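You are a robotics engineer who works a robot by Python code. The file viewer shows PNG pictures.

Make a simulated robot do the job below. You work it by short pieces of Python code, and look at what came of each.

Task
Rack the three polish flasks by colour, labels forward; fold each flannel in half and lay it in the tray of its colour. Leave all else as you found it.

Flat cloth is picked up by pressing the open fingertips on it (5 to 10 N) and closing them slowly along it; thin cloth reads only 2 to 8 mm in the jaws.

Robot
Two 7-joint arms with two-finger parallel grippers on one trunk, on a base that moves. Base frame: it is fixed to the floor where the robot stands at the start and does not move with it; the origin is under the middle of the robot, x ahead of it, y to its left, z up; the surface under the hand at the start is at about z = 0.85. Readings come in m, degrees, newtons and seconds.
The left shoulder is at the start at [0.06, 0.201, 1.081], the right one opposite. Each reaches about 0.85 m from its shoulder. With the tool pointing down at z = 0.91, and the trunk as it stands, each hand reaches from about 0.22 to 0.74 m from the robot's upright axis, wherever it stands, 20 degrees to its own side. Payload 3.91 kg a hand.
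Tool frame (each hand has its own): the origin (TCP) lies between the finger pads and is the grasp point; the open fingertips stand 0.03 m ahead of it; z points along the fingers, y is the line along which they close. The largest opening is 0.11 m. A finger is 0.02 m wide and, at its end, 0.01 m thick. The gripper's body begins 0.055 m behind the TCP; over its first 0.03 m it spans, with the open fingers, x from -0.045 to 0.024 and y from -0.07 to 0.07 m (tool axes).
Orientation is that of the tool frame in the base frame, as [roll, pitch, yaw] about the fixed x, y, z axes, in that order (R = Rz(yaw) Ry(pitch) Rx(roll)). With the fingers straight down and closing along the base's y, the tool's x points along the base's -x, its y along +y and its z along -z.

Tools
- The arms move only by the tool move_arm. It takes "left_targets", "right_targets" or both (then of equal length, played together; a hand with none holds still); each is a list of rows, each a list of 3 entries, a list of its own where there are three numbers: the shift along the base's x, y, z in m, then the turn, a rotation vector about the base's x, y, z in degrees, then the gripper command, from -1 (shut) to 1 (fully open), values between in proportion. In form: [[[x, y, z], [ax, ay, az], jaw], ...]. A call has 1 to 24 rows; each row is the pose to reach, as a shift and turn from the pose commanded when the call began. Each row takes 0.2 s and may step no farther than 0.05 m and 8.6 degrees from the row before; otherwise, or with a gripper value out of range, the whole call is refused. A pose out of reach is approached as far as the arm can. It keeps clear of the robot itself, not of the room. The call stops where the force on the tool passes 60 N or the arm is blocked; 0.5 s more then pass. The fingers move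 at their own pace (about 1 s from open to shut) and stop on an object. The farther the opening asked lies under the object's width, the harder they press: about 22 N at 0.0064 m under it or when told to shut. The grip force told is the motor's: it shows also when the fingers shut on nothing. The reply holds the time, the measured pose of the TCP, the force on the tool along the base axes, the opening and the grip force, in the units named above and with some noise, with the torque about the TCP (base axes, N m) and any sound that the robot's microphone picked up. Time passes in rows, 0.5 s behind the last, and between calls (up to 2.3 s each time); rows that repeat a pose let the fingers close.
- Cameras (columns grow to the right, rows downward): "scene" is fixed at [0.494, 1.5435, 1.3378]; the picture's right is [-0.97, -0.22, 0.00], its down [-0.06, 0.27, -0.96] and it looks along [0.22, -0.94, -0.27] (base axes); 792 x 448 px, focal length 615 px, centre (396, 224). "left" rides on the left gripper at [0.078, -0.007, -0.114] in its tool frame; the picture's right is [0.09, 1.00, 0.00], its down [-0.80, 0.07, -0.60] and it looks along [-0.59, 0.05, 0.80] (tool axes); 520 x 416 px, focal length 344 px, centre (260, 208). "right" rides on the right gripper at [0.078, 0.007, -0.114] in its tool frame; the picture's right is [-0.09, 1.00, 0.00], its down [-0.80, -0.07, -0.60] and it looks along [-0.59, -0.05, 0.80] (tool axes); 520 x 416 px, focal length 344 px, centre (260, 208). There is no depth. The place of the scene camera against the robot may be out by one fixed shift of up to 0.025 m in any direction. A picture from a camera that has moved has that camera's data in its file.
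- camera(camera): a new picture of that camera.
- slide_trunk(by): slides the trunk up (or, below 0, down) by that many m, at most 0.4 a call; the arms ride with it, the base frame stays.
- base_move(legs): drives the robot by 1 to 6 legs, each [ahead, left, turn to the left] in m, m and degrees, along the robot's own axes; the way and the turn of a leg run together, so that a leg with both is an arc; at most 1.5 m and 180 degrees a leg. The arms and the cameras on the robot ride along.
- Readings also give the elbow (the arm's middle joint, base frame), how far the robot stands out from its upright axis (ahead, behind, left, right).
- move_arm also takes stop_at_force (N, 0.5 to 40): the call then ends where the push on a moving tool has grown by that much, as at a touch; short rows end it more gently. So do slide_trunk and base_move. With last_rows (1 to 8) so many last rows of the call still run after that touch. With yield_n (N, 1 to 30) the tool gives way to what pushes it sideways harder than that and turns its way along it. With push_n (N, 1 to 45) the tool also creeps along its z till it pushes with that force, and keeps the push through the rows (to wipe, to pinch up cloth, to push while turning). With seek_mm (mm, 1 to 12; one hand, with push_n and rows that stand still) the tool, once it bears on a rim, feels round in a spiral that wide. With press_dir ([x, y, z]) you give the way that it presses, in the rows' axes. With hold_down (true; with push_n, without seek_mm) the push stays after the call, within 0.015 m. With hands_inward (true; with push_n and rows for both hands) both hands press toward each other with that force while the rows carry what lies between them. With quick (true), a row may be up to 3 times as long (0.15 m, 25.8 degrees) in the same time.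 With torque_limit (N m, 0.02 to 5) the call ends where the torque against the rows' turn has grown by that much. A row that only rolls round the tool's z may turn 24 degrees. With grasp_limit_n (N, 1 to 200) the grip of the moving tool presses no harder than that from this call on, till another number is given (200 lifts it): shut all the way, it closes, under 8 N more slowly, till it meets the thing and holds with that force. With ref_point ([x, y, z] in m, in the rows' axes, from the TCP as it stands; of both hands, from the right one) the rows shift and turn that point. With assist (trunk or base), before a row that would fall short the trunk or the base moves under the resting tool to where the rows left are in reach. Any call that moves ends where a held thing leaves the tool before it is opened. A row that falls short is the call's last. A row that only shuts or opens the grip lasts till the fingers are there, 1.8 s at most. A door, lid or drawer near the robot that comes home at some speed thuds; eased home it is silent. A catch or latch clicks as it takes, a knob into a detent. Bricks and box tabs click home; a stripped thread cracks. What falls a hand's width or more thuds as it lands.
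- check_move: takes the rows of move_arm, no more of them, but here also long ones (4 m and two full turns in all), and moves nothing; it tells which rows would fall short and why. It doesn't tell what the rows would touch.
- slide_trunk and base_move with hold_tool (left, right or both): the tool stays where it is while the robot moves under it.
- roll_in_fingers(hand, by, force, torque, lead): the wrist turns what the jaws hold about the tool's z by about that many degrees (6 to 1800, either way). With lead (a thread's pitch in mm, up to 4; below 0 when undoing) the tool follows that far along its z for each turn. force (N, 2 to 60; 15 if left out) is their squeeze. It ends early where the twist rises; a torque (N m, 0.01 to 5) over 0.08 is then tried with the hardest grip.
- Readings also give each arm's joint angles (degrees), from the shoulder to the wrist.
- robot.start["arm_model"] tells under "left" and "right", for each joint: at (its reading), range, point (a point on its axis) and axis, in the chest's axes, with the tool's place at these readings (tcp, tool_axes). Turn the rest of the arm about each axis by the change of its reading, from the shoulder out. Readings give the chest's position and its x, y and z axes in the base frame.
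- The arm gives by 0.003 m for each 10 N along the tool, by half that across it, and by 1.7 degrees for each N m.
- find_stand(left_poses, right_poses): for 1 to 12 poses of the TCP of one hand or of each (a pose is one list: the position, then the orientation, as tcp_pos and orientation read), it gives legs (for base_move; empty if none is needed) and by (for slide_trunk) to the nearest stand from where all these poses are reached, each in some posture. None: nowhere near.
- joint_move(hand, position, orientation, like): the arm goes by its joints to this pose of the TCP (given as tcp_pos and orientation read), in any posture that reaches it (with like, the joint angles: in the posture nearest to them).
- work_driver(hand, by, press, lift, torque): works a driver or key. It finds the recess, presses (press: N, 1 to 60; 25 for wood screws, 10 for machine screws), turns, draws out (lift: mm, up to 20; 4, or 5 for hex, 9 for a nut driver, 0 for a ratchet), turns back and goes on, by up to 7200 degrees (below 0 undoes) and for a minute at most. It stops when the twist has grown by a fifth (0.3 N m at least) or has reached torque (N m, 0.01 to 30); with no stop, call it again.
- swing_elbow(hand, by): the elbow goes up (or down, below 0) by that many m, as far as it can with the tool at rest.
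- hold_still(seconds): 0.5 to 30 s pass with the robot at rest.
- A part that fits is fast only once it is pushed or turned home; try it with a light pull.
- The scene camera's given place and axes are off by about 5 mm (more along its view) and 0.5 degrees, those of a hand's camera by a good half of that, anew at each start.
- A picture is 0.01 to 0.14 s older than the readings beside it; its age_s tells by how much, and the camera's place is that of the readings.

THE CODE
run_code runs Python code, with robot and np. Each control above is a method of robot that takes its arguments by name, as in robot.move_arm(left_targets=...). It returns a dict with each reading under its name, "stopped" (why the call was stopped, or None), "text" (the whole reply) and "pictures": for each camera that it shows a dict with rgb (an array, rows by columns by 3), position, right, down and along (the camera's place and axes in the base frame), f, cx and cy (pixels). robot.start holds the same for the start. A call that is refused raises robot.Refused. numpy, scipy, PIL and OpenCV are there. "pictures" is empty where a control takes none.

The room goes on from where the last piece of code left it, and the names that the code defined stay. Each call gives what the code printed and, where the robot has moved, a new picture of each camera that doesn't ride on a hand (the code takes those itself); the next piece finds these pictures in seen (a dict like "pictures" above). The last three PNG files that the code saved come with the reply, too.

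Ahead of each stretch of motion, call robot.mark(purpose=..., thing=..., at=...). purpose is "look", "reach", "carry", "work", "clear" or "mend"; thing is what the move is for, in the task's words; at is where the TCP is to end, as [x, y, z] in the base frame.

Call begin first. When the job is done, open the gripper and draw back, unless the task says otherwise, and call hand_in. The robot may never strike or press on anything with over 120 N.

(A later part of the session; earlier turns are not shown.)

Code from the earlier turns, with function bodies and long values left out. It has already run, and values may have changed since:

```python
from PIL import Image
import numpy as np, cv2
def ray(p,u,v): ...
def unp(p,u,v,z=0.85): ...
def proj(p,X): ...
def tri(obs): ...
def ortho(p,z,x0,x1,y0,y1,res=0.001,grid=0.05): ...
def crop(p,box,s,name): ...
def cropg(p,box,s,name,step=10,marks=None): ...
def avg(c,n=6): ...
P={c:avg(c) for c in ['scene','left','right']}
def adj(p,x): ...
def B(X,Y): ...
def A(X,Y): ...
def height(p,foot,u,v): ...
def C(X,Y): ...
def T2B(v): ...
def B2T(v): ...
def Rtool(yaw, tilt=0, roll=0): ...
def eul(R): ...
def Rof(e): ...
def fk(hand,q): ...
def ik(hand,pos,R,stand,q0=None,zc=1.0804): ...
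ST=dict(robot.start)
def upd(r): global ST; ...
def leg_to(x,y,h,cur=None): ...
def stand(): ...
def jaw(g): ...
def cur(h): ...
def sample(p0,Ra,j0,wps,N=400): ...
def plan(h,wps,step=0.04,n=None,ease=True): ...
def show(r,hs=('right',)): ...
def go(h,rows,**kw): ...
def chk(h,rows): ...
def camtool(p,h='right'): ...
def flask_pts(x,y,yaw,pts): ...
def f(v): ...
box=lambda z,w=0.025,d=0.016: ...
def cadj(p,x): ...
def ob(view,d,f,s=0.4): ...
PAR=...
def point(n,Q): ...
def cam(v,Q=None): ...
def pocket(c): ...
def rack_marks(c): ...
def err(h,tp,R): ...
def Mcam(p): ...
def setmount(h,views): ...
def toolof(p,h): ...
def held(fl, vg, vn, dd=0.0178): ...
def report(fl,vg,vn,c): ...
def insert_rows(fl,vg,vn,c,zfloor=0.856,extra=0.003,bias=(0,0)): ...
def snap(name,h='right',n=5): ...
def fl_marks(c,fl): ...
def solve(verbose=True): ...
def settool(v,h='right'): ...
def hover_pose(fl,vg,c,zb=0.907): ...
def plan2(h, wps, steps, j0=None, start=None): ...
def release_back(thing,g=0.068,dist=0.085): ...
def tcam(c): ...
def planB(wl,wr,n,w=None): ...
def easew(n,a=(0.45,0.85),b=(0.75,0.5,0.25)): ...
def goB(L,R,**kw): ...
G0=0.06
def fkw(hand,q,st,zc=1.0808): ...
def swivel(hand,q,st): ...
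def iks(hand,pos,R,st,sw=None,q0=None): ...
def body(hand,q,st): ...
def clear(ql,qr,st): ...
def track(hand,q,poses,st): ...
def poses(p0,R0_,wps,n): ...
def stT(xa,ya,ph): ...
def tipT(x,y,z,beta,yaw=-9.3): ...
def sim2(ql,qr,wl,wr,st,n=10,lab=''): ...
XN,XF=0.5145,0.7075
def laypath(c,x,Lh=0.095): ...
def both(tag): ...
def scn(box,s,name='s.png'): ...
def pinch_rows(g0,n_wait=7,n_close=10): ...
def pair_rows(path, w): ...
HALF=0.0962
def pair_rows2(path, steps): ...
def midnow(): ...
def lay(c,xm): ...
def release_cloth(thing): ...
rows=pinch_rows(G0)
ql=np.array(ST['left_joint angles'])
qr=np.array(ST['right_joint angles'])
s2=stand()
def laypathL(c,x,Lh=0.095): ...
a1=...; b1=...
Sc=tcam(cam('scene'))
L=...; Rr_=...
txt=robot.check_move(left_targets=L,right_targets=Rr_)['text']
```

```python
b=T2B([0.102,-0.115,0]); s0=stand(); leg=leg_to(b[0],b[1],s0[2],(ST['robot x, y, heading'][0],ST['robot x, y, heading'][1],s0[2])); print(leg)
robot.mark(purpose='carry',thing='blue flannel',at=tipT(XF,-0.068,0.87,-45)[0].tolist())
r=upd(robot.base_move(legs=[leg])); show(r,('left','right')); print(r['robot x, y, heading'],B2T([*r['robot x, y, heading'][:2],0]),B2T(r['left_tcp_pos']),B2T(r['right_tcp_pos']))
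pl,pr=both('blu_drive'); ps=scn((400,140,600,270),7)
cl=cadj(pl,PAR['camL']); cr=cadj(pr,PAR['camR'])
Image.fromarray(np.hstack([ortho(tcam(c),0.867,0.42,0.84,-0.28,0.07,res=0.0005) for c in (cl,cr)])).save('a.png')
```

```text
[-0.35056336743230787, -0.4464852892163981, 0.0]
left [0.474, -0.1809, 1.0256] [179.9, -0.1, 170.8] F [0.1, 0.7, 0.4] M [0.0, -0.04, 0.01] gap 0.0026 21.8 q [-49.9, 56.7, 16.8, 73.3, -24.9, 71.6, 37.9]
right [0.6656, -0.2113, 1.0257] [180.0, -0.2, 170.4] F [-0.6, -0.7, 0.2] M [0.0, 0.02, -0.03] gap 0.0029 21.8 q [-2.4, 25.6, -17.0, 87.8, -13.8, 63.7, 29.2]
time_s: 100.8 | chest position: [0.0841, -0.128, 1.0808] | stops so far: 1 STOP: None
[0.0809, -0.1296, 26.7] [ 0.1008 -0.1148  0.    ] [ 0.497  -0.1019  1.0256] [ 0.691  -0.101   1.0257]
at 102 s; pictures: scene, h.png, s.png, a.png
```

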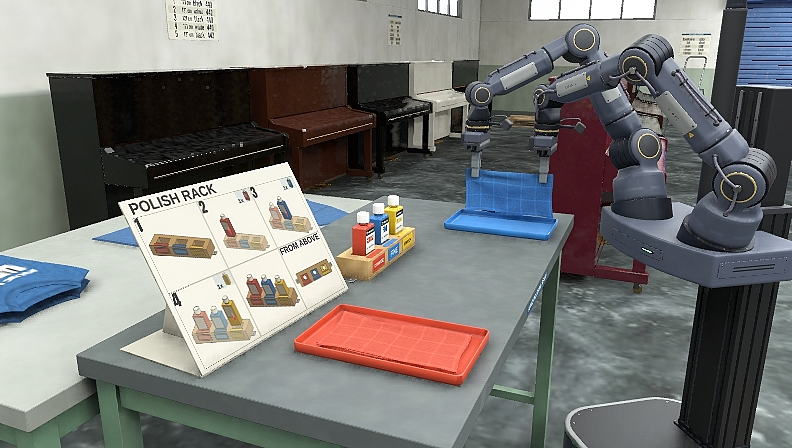

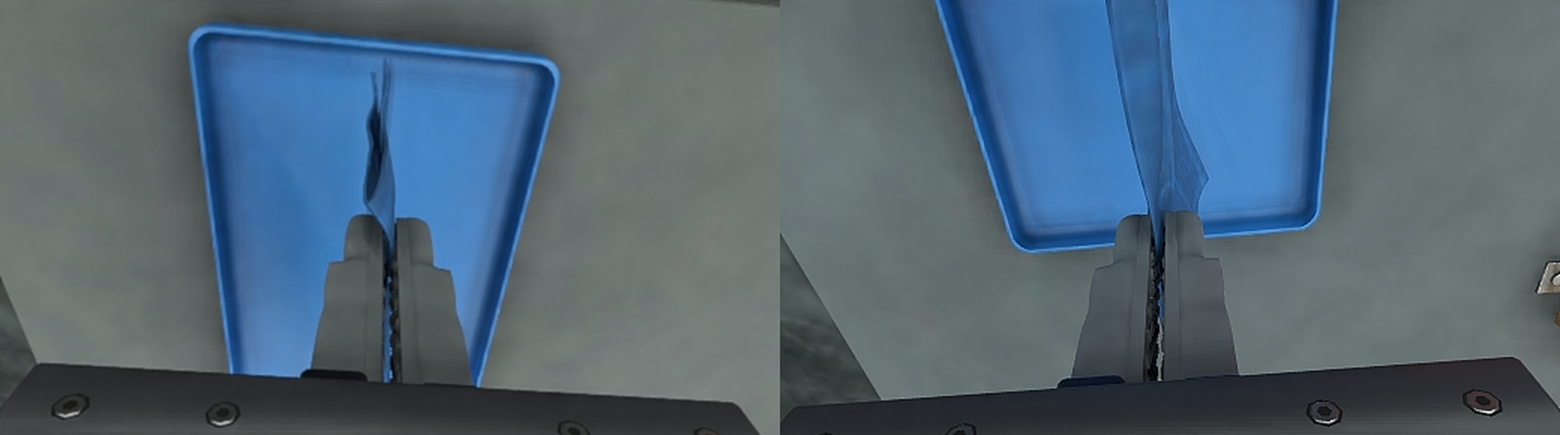

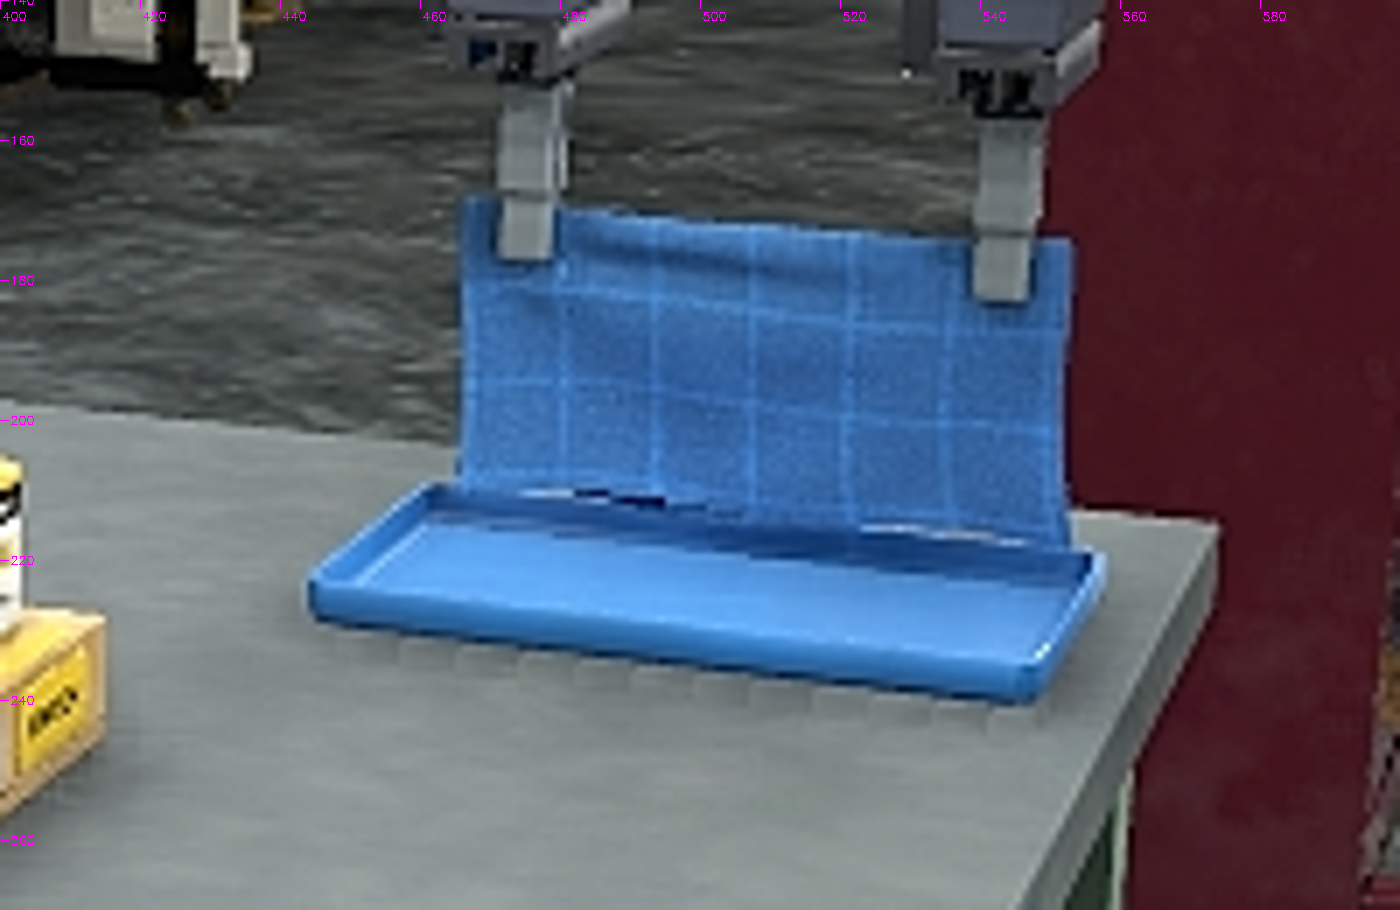

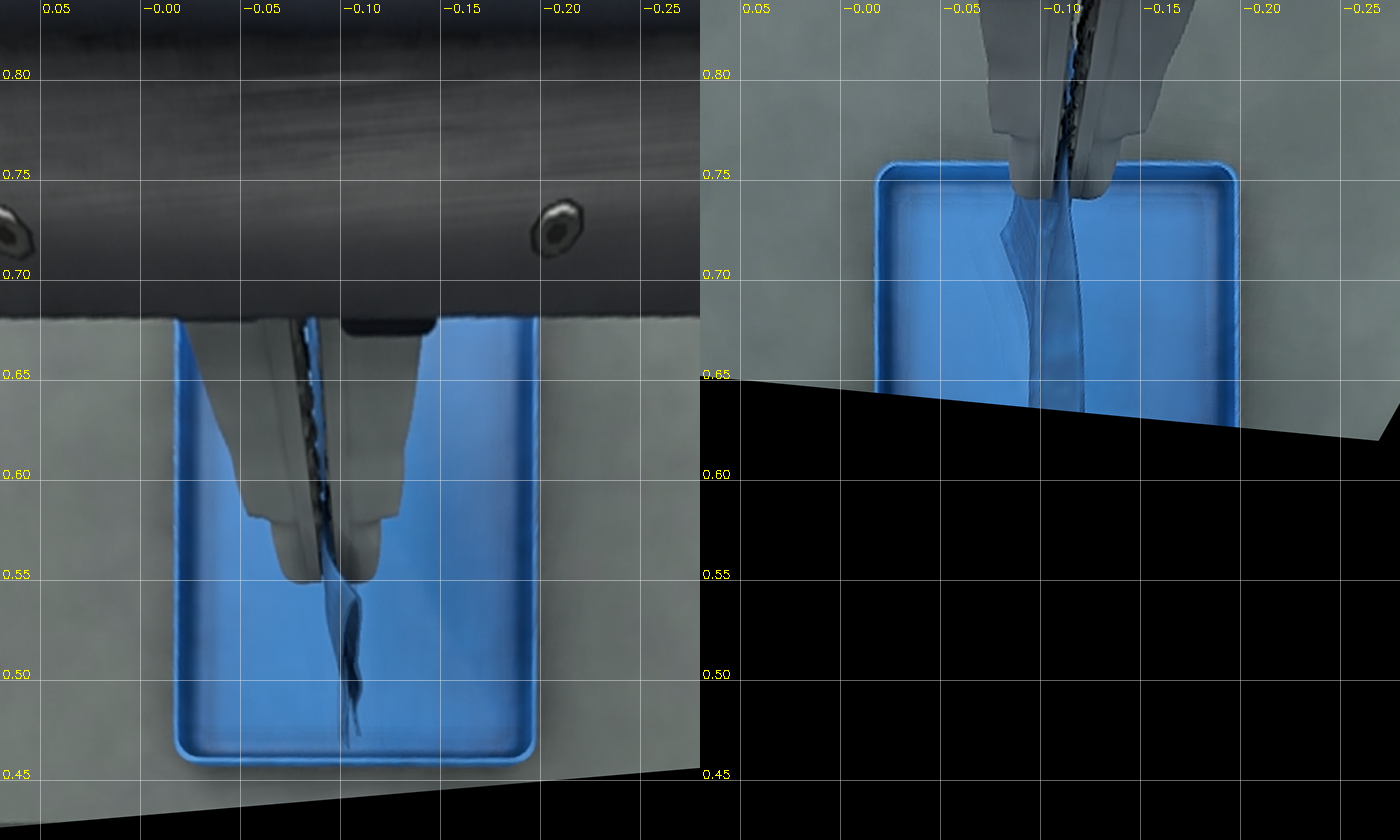

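```python
c=-0.108; xm=0.6115; m,hd=midnow()
L,Rr_,Q=pair_rows2([(m,hd,0),([xm-0.003,c-0.045,0.984],0,-13),([xm,c-0.060,0.966],0,-21),([xm,c-0.056,0.953],0,-25),([xm,c-0.038,0.946],0,-29),([xm,c+0.003,0.913],0,-38),([xm,c+0.042,0.870],0,-45)],[0.010,0.018,0.011,0.009,0.012,0.018,0.009])
print(len(L)); print(Q.round(3))
txt=robot.check_move(left_targets=L,right_targets=Rr_)['text']; print(txt)
robot.mark(purpose='carry',thing='blue flannel',at=tipT(xm+HALF,c+0.042,0.87,-45)[0].tolist())
if 'short' not in txt:
    r=goB(L,Rr_); print(midnow()); pl,pr=both('blu_laid'); scn((400,140,600,270),7)
    Image.fromarray(np.hstack([pl['rgb'][:260,60:400],pr['rgb'][:260,60:400]])).resize((1700,650),Image.LANCZOS).save('h.png')
```

```text
18
[[  0.597  -0.111   0.995   0.2    -1.558]
 [  0.6    -0.122   0.994   0.126  -3.739]
 [  0.604  -0.134   0.991   0.055  -6.809]
 [  0.607  -0.148   0.986   0.005 -11.164]
 [  0.61   -0.161   0.978   0.    -16.258]
 [  0.611  -0.168   0.968   0.    -20.417]
 [  0.612  -0.166   0.958   0.    -23.433]
 [  0.612  -0.161   0.951   0.    -26.037]
 [  0.612  -0.152   0.948   0.    -27.932]
 [  0.612  -0.141   0.943   0.    -30.049]
 [  0.612  -0.131   0.936   0.    -32.414]
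 [  0.612  -0.12    0.927   0.    -34.851]
 [  0.612  -0.108   0.916   0.    -37.318]
 [  0.612  -0.097   0.905   0.    -39.632]
 [  0.612  -0.087   0.895   0.    -41.485]
 [  0.612  -0.079   0.885   0.    -42.949]
 [  0.612  -0.072   0.877   0.    -44.099]
 [  0.612  -0.066   0.87    0.    -45.   ]]
every row is in reach
left [0.5014, -0.1257, 0.8905] [-135.3, 0.0, 170.9] F [0.6, 0.2, -0.7] M [0.05, 0.0, 0.02] gap 0.0026 22.2 q [-8.4, 72.9, 35.1, 84.3, -10.5, 43.5, 2.4]
right [0.6926, -0.158, 0.8908] [-135.3, 0.3, 170.1] F [-0.1, 0.3, 0.8] M [0.04, 0.05, 0.03] gap 0.0029 22.1 q [-12.7, 67.6, -25.7, 62.4, -30.7, 84.1, 49.8]
time_s: 106.7 | left joints allow a turn about the tool's z of: [210.0, -210.0] | right joints allow a turn about the tool's z of: [140.0, -230.0] | chest position: [0.084, -0.1267, 1.0811] | stops so far: 1 STOP: None
T left [ 0.5151 -0.043   0.8905] T right [ 0.709  -0.044   0.8908]
(array([ 0.6121, -0.0646,  0.8693]), np.float64(-0.2889346978603794))
at 107 s; pictures: scene, s.png, h.png
```

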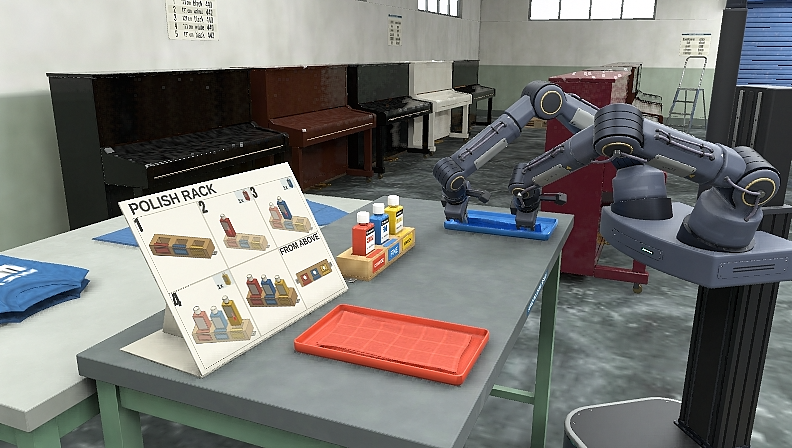

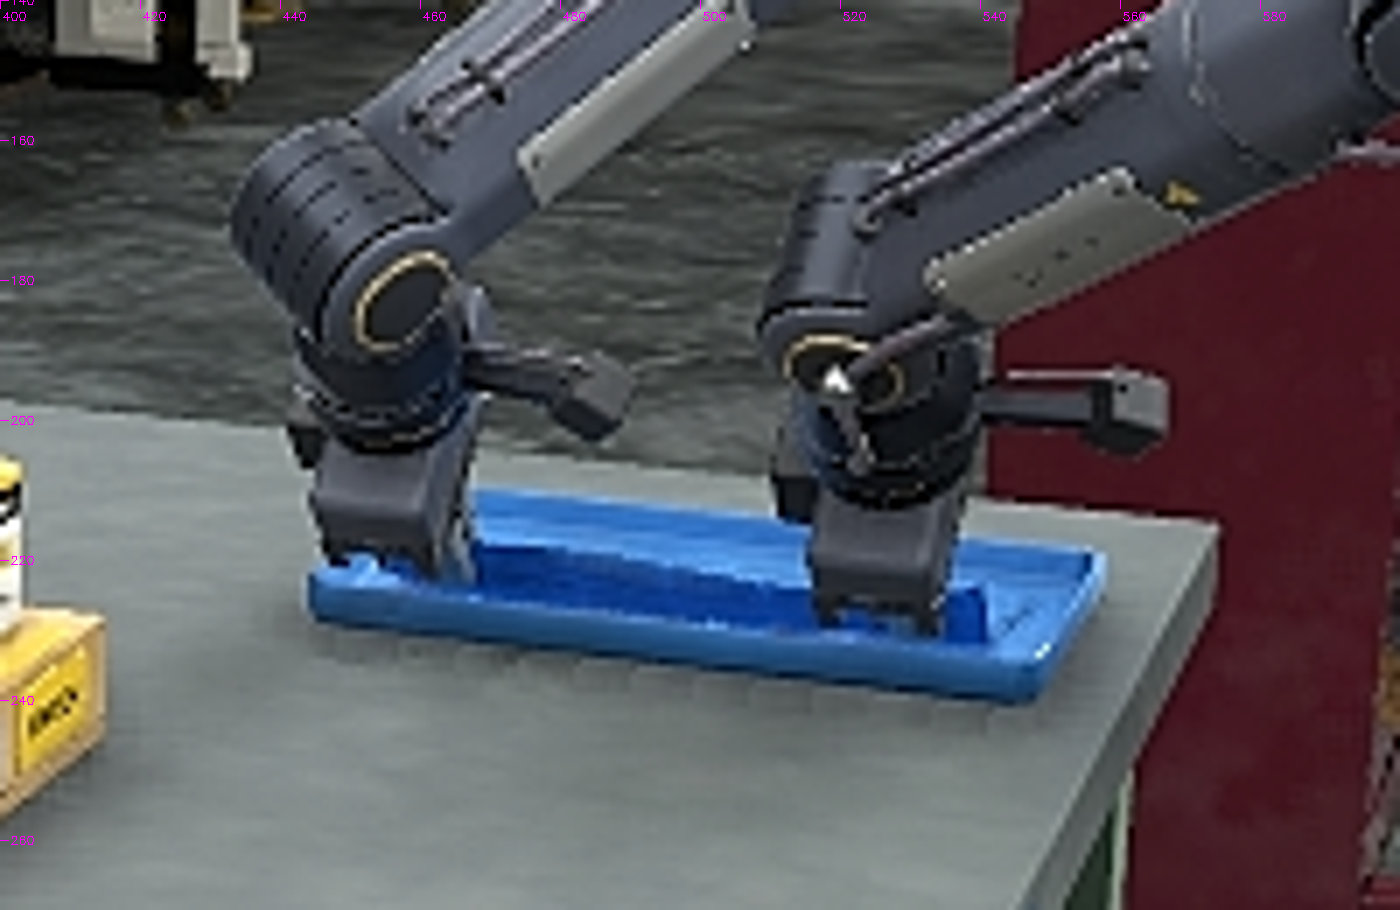

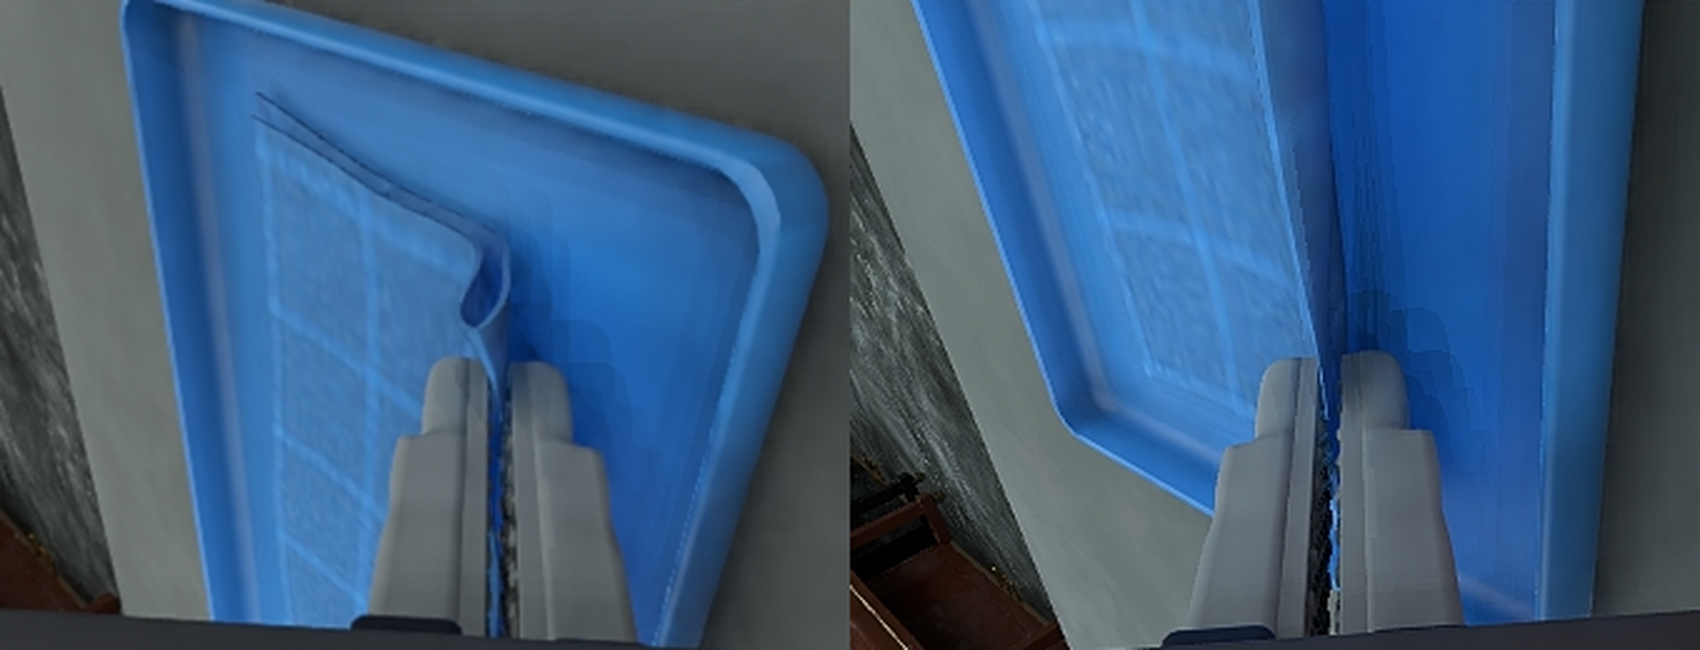

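```python
j=jaw(0.017); rows=[[[0,0,0],[0,0,0],j]]
for dy,dz in [(0.005,0.003),(0.014,0.009),(0.026,0.017),(0.040,0.029),(0.052,0.045)]:
    rows.append([T2B([0,dy,dz]).tolist(),[0,0,0],j])
txt=robot.check_move(left_targets=rows,right_targets=rows)['text']; print(txt)
robot.mark(purpose='clear',thing='blue flannel',at=(cur('right')[0]+rows[-1][0]).tolist())
r=goB(rows,rows); pl,pr=both('blu_rel'); scn((400,140,600,270),7)
Image.fromarray(np.hstack([pl['rgb'][:260,60:400],pr['rgb'][:260,60:400]])).resize((1700,650),Image.LANCZOS).save('h.png')
```

```text
every row is in reach
left [0.5096, -0.0748, 0.9345] [-135.1, 0.0, 170.8] F [0.3, -0.4, 0.5] M [-0.04, 0.01, 0.02] gap 0.0174 0.1 q [-3.9, 66.4, 36.8, 83.6, -9.0, 51.8, 0.8]
right [0.7011, -0.1074, 0.9347] [-134.8, 0.6, 170.1] F [0.5, 0.9, -0.4] M [-0.01, 0.0, -0.01] gap 0.0176 0.2 q [-15.5, 69.8, -25.0, 50.6, -29.3, 95.5, 47.4]
time_s: 109.4 | left joints allow a turn about the tool's z of: [200.0, -210.0] | right joints allow a turn about the tool's z of: [140.0, -230.0] | chest position: [0.084, -0.1264, 1.0811] | stops so far: 1 STOP: None
T left [0.515  0.0085 0.9345] T right [0.7092 0.0073 0.9347]
at 109 s; pictures: scene, s.png, h.png
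```

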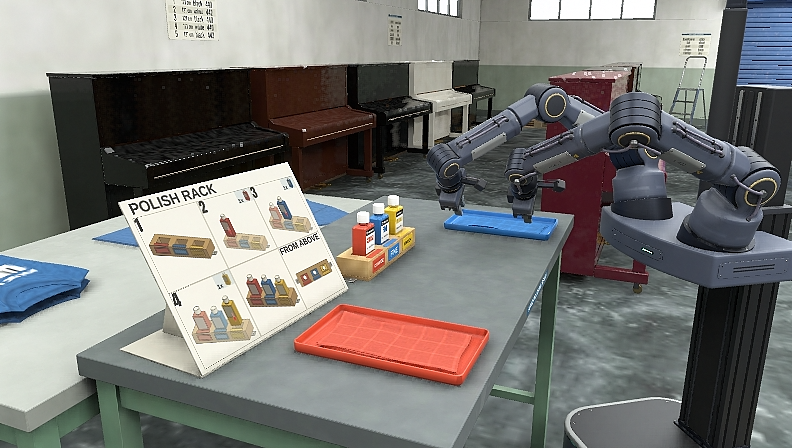

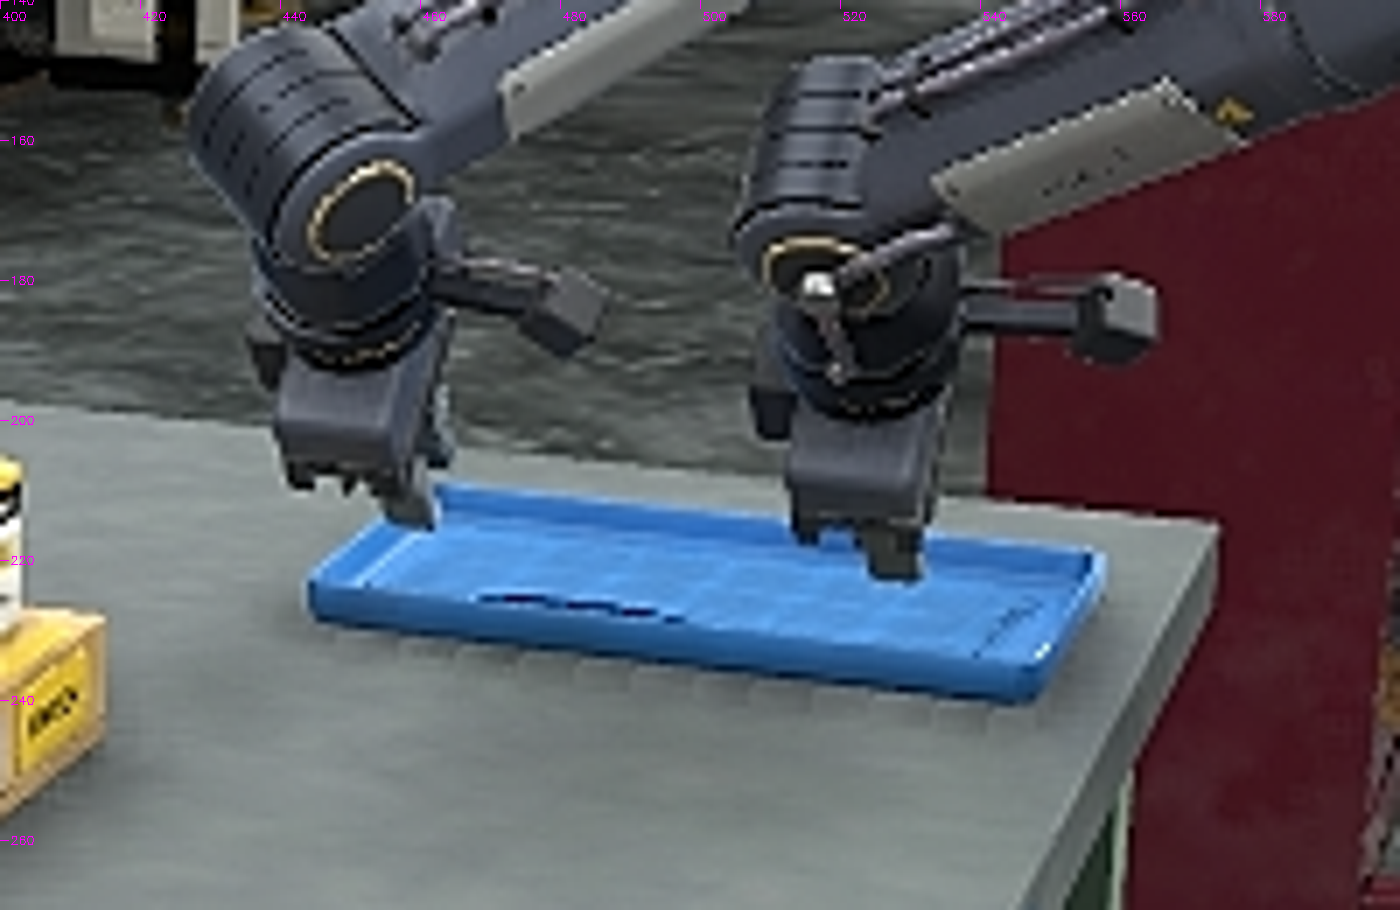

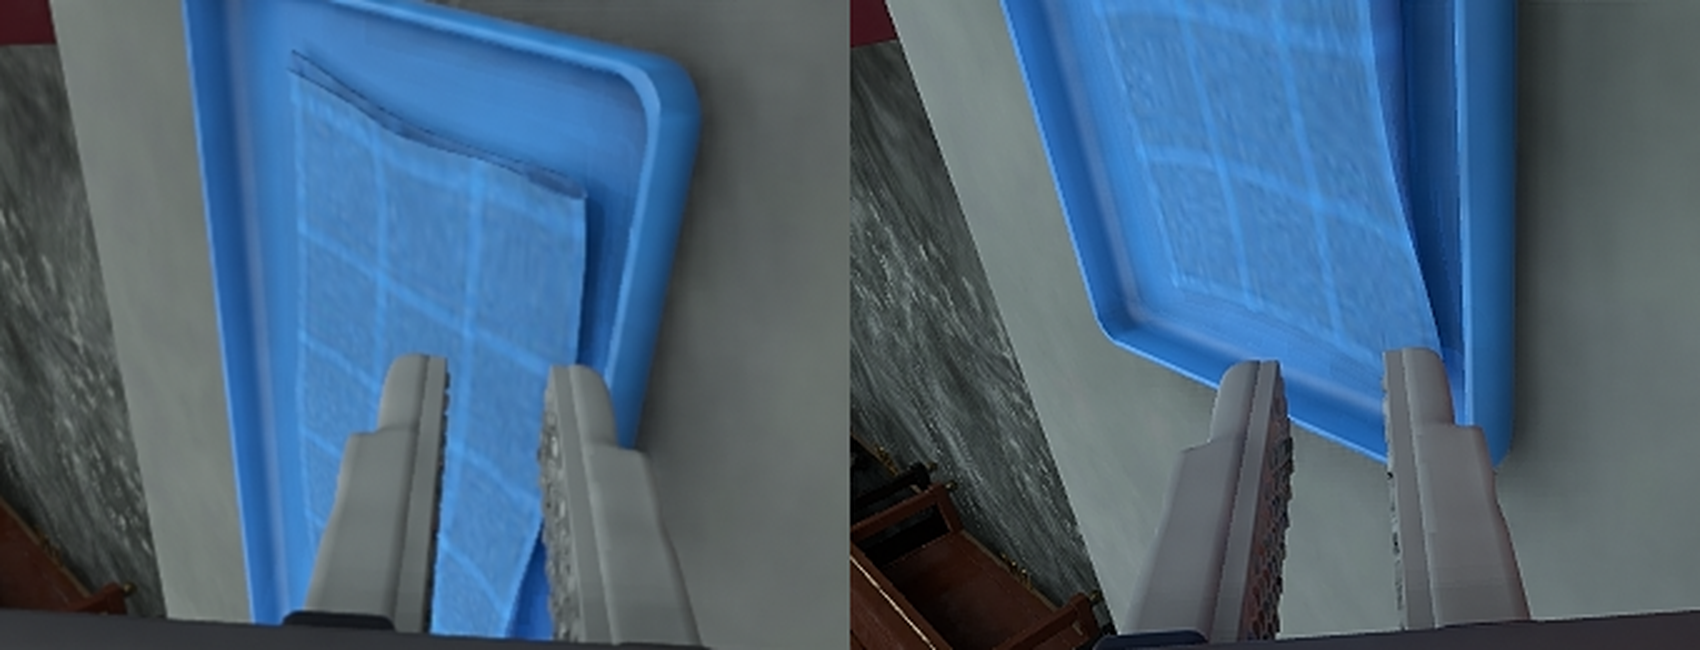

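```python
wl=[(T2B([0.47,0.10,1.02]),Rtool(2,0,-22),0.3),(T2B([0.36,0.24,1.12]),Rtool(22,0,0),1)]
wr=[(T2B([0.68,-0.01,1.02]),Rtool(-8,0,-24),0.3),(T2B([0.575,-0.09,1.10]),Rtool(-4,0,0),1)]
L,Rr_=planB(wl,wr,12,easew(12))
txt=robot.check_move(left_targets=L,right_targets=Rr_)['text']; print(txt)
robot.mark(purpose='clear',thing='blue flannel',at=wr[-1][0].tolist())
if 'short' not in txt:
    r=goB(L,Rr_); pl,pr=both('end'); ps=scn((280,190,580,400),5)
    cr=cadj(pr,PAR['camR']); Sn=cadj(ps,PAR['camS'])
    a=ortho(tcam(cr),0.856,0.43,0.79,-0.23,0.02,res=0.0005,grid=0.05); b=ortho(tcam(Sn),0.856,0.43,0.79,0.58,0.84,res=0.0005)
    Image.fromarray(np.hstack([b,a])).save('a.png')
    d=np.abs(ps['rgb'].astype(int)-P['scene']['rgb'].astype(int)).max(2).clip(0,80)*3
    Image.fromarray(d.astype(np.uint8)).resize((1584,896)).save('d.png')
```

```text
every row is in reach
left [0.3935, 0.1791, 1.1207] [-179.7, 0.1, -158.2] F [0.2, 0.5, 0.2] M [-0.02, -0.02, 0.0] gap 0.1086 0.0 q [-8.0, 16.6, 18.1, 96.1, -23.4, 78.0, 27.7]
right [0.5502, -0.1813, 1.1016] [179.9, 0.1, 176.3] F [0.3, 0.3, 0.9] M [0.01, 0.0, 0.0] gap 0.1097 0.0 q [-19.7, 7.2, -17.3, 102.5, -18.8, 72.3, 38.9]
time_s: 112.2 | left joints allow a turn about the tool's z of: [230.0, -150.0] | right joints allow a turn about the tool's z of: [130.0, -210.0] | chest position: [0.0829, -0.1272, 1.0812] | stops so far: 1 STOP: None
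T left [0.3594 0.2403 1.1207] T right [ 0.5723 -0.09    1.1016]
at 112 s; pictures: scene, s.png, a.png, d.png
```

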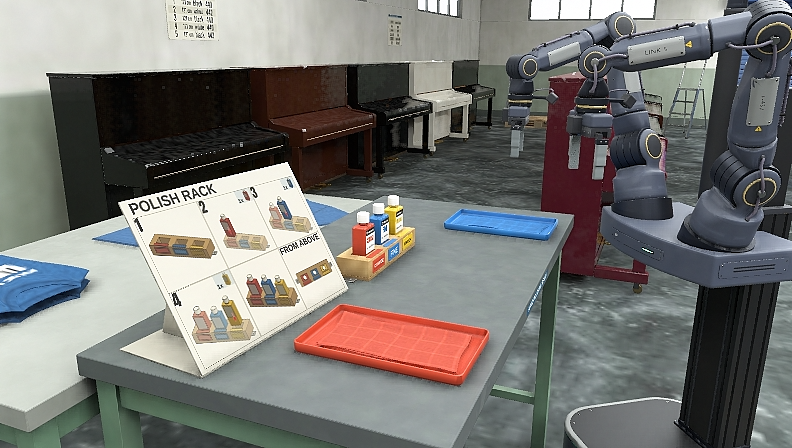

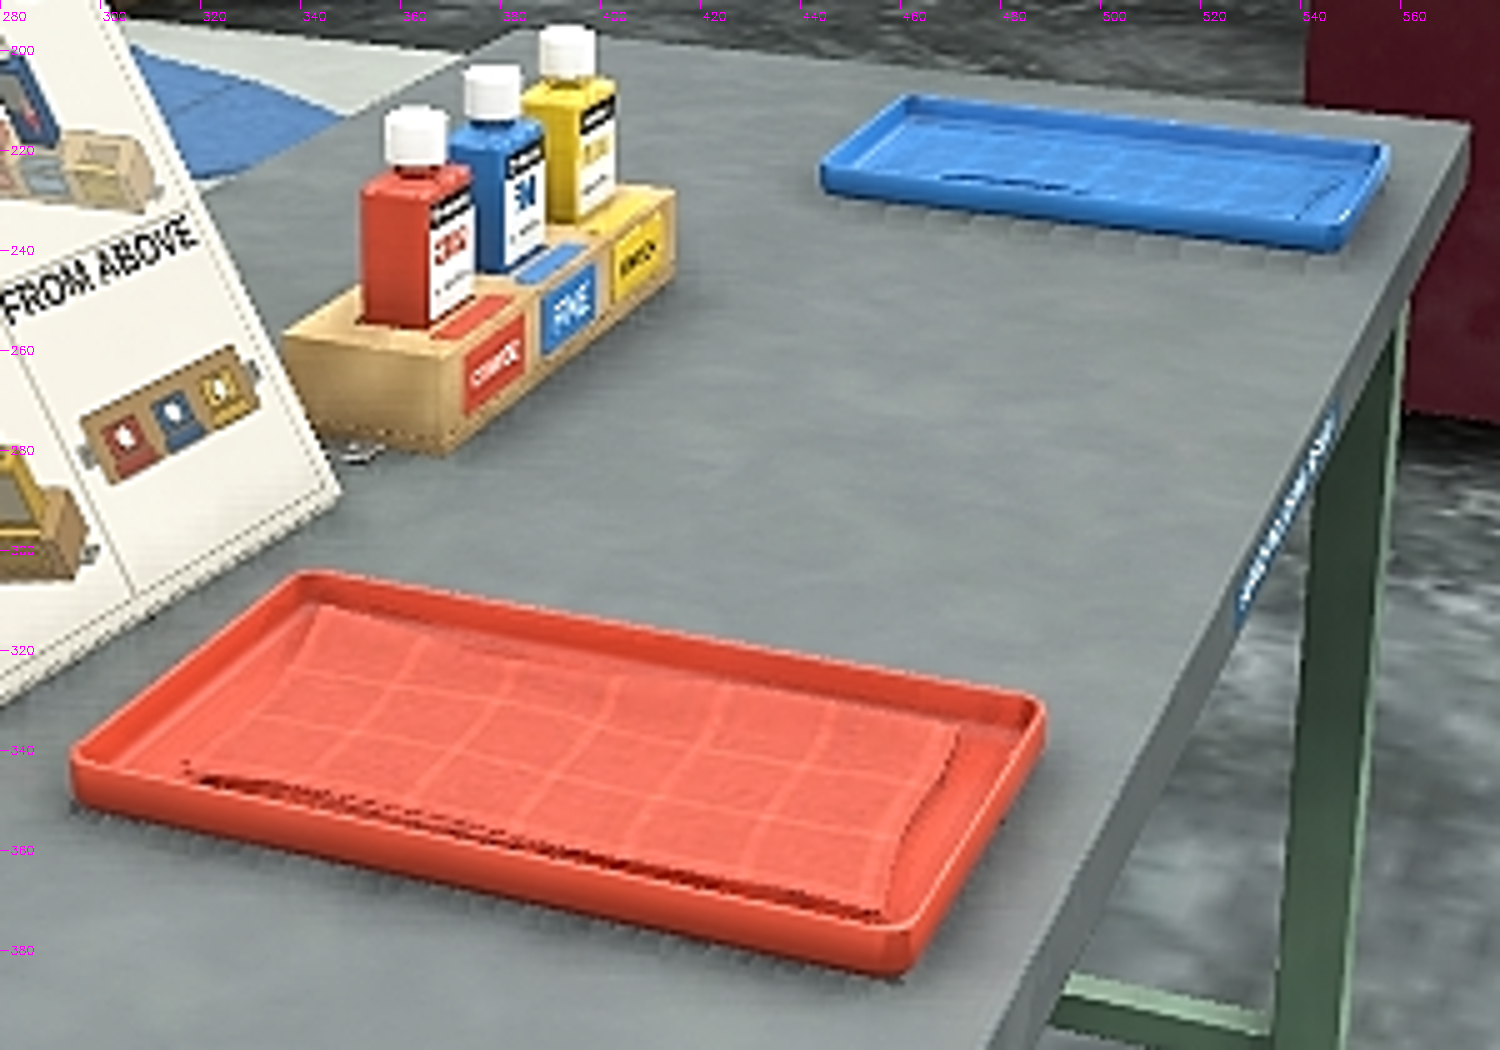

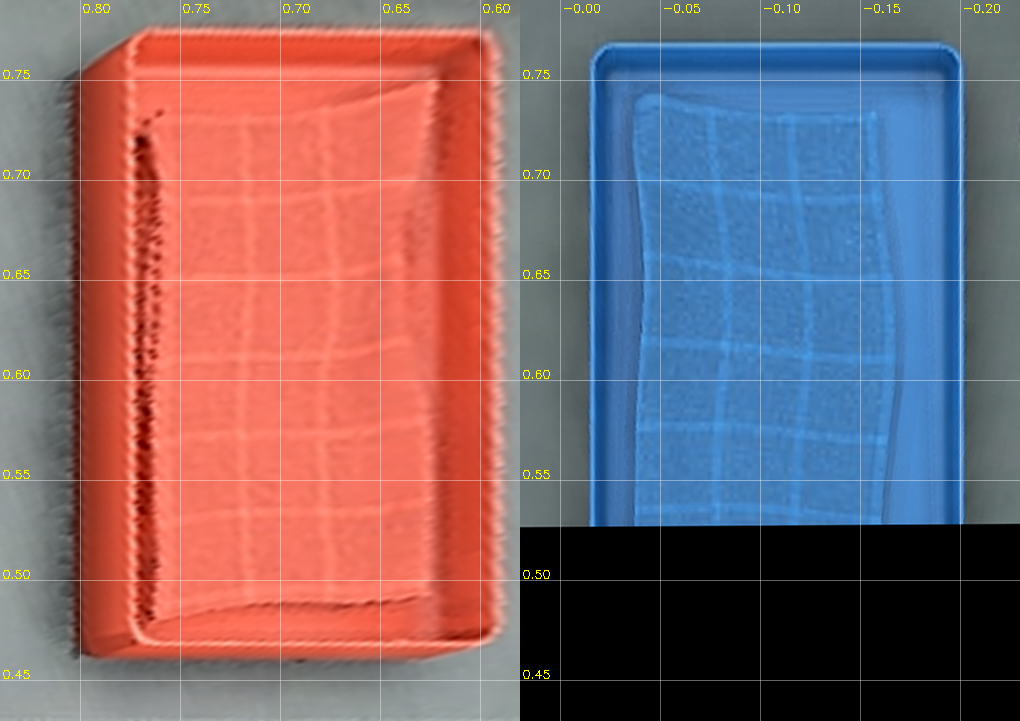

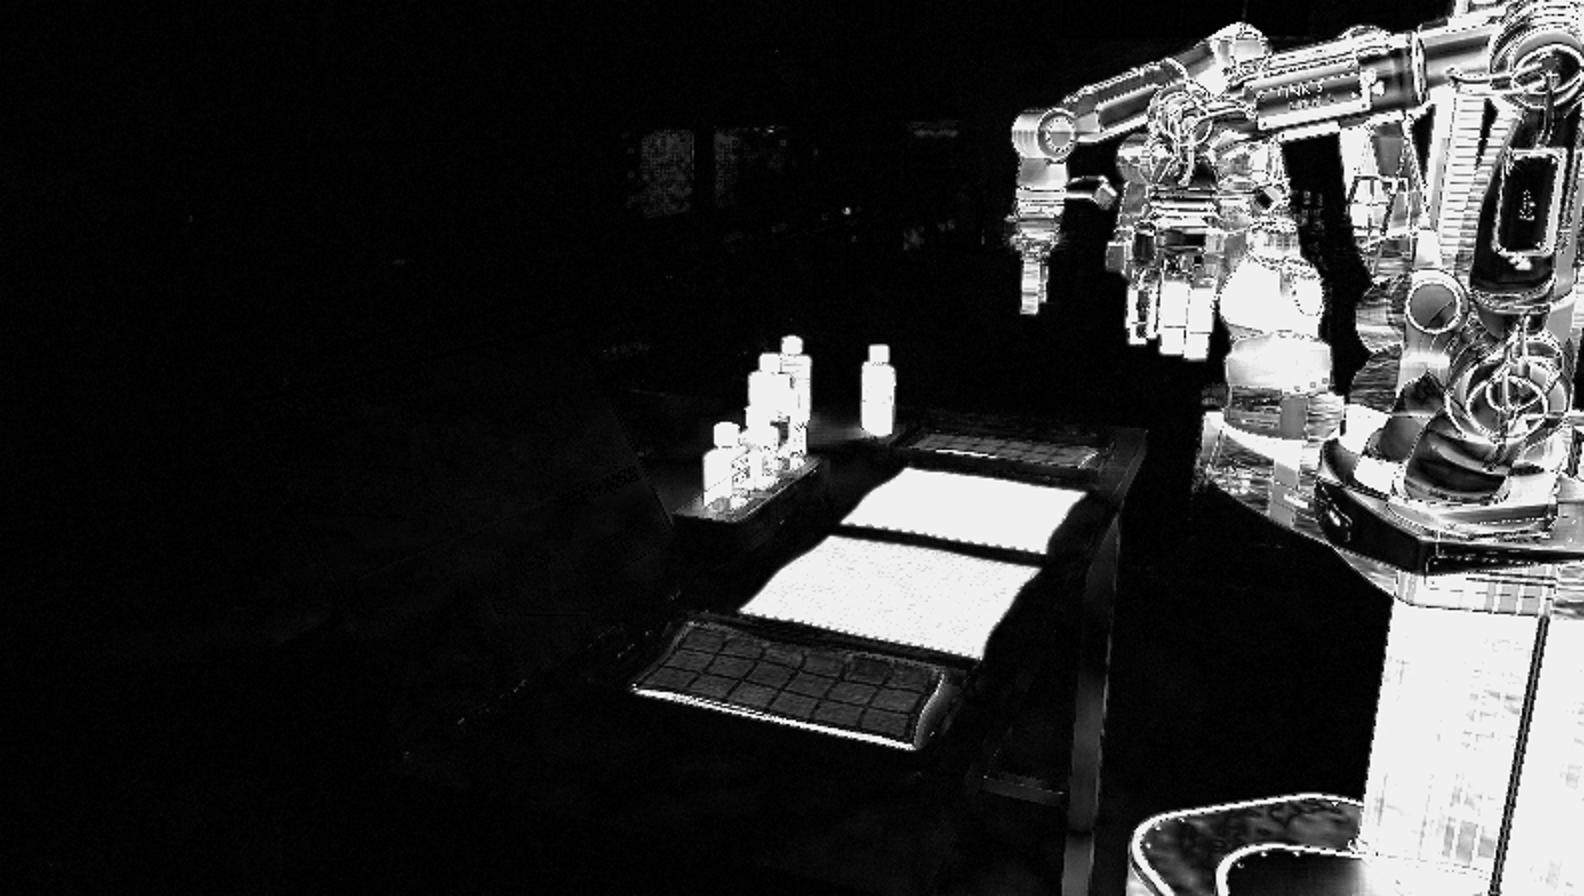

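Request:
hand_in()

```text
Handed in.
```

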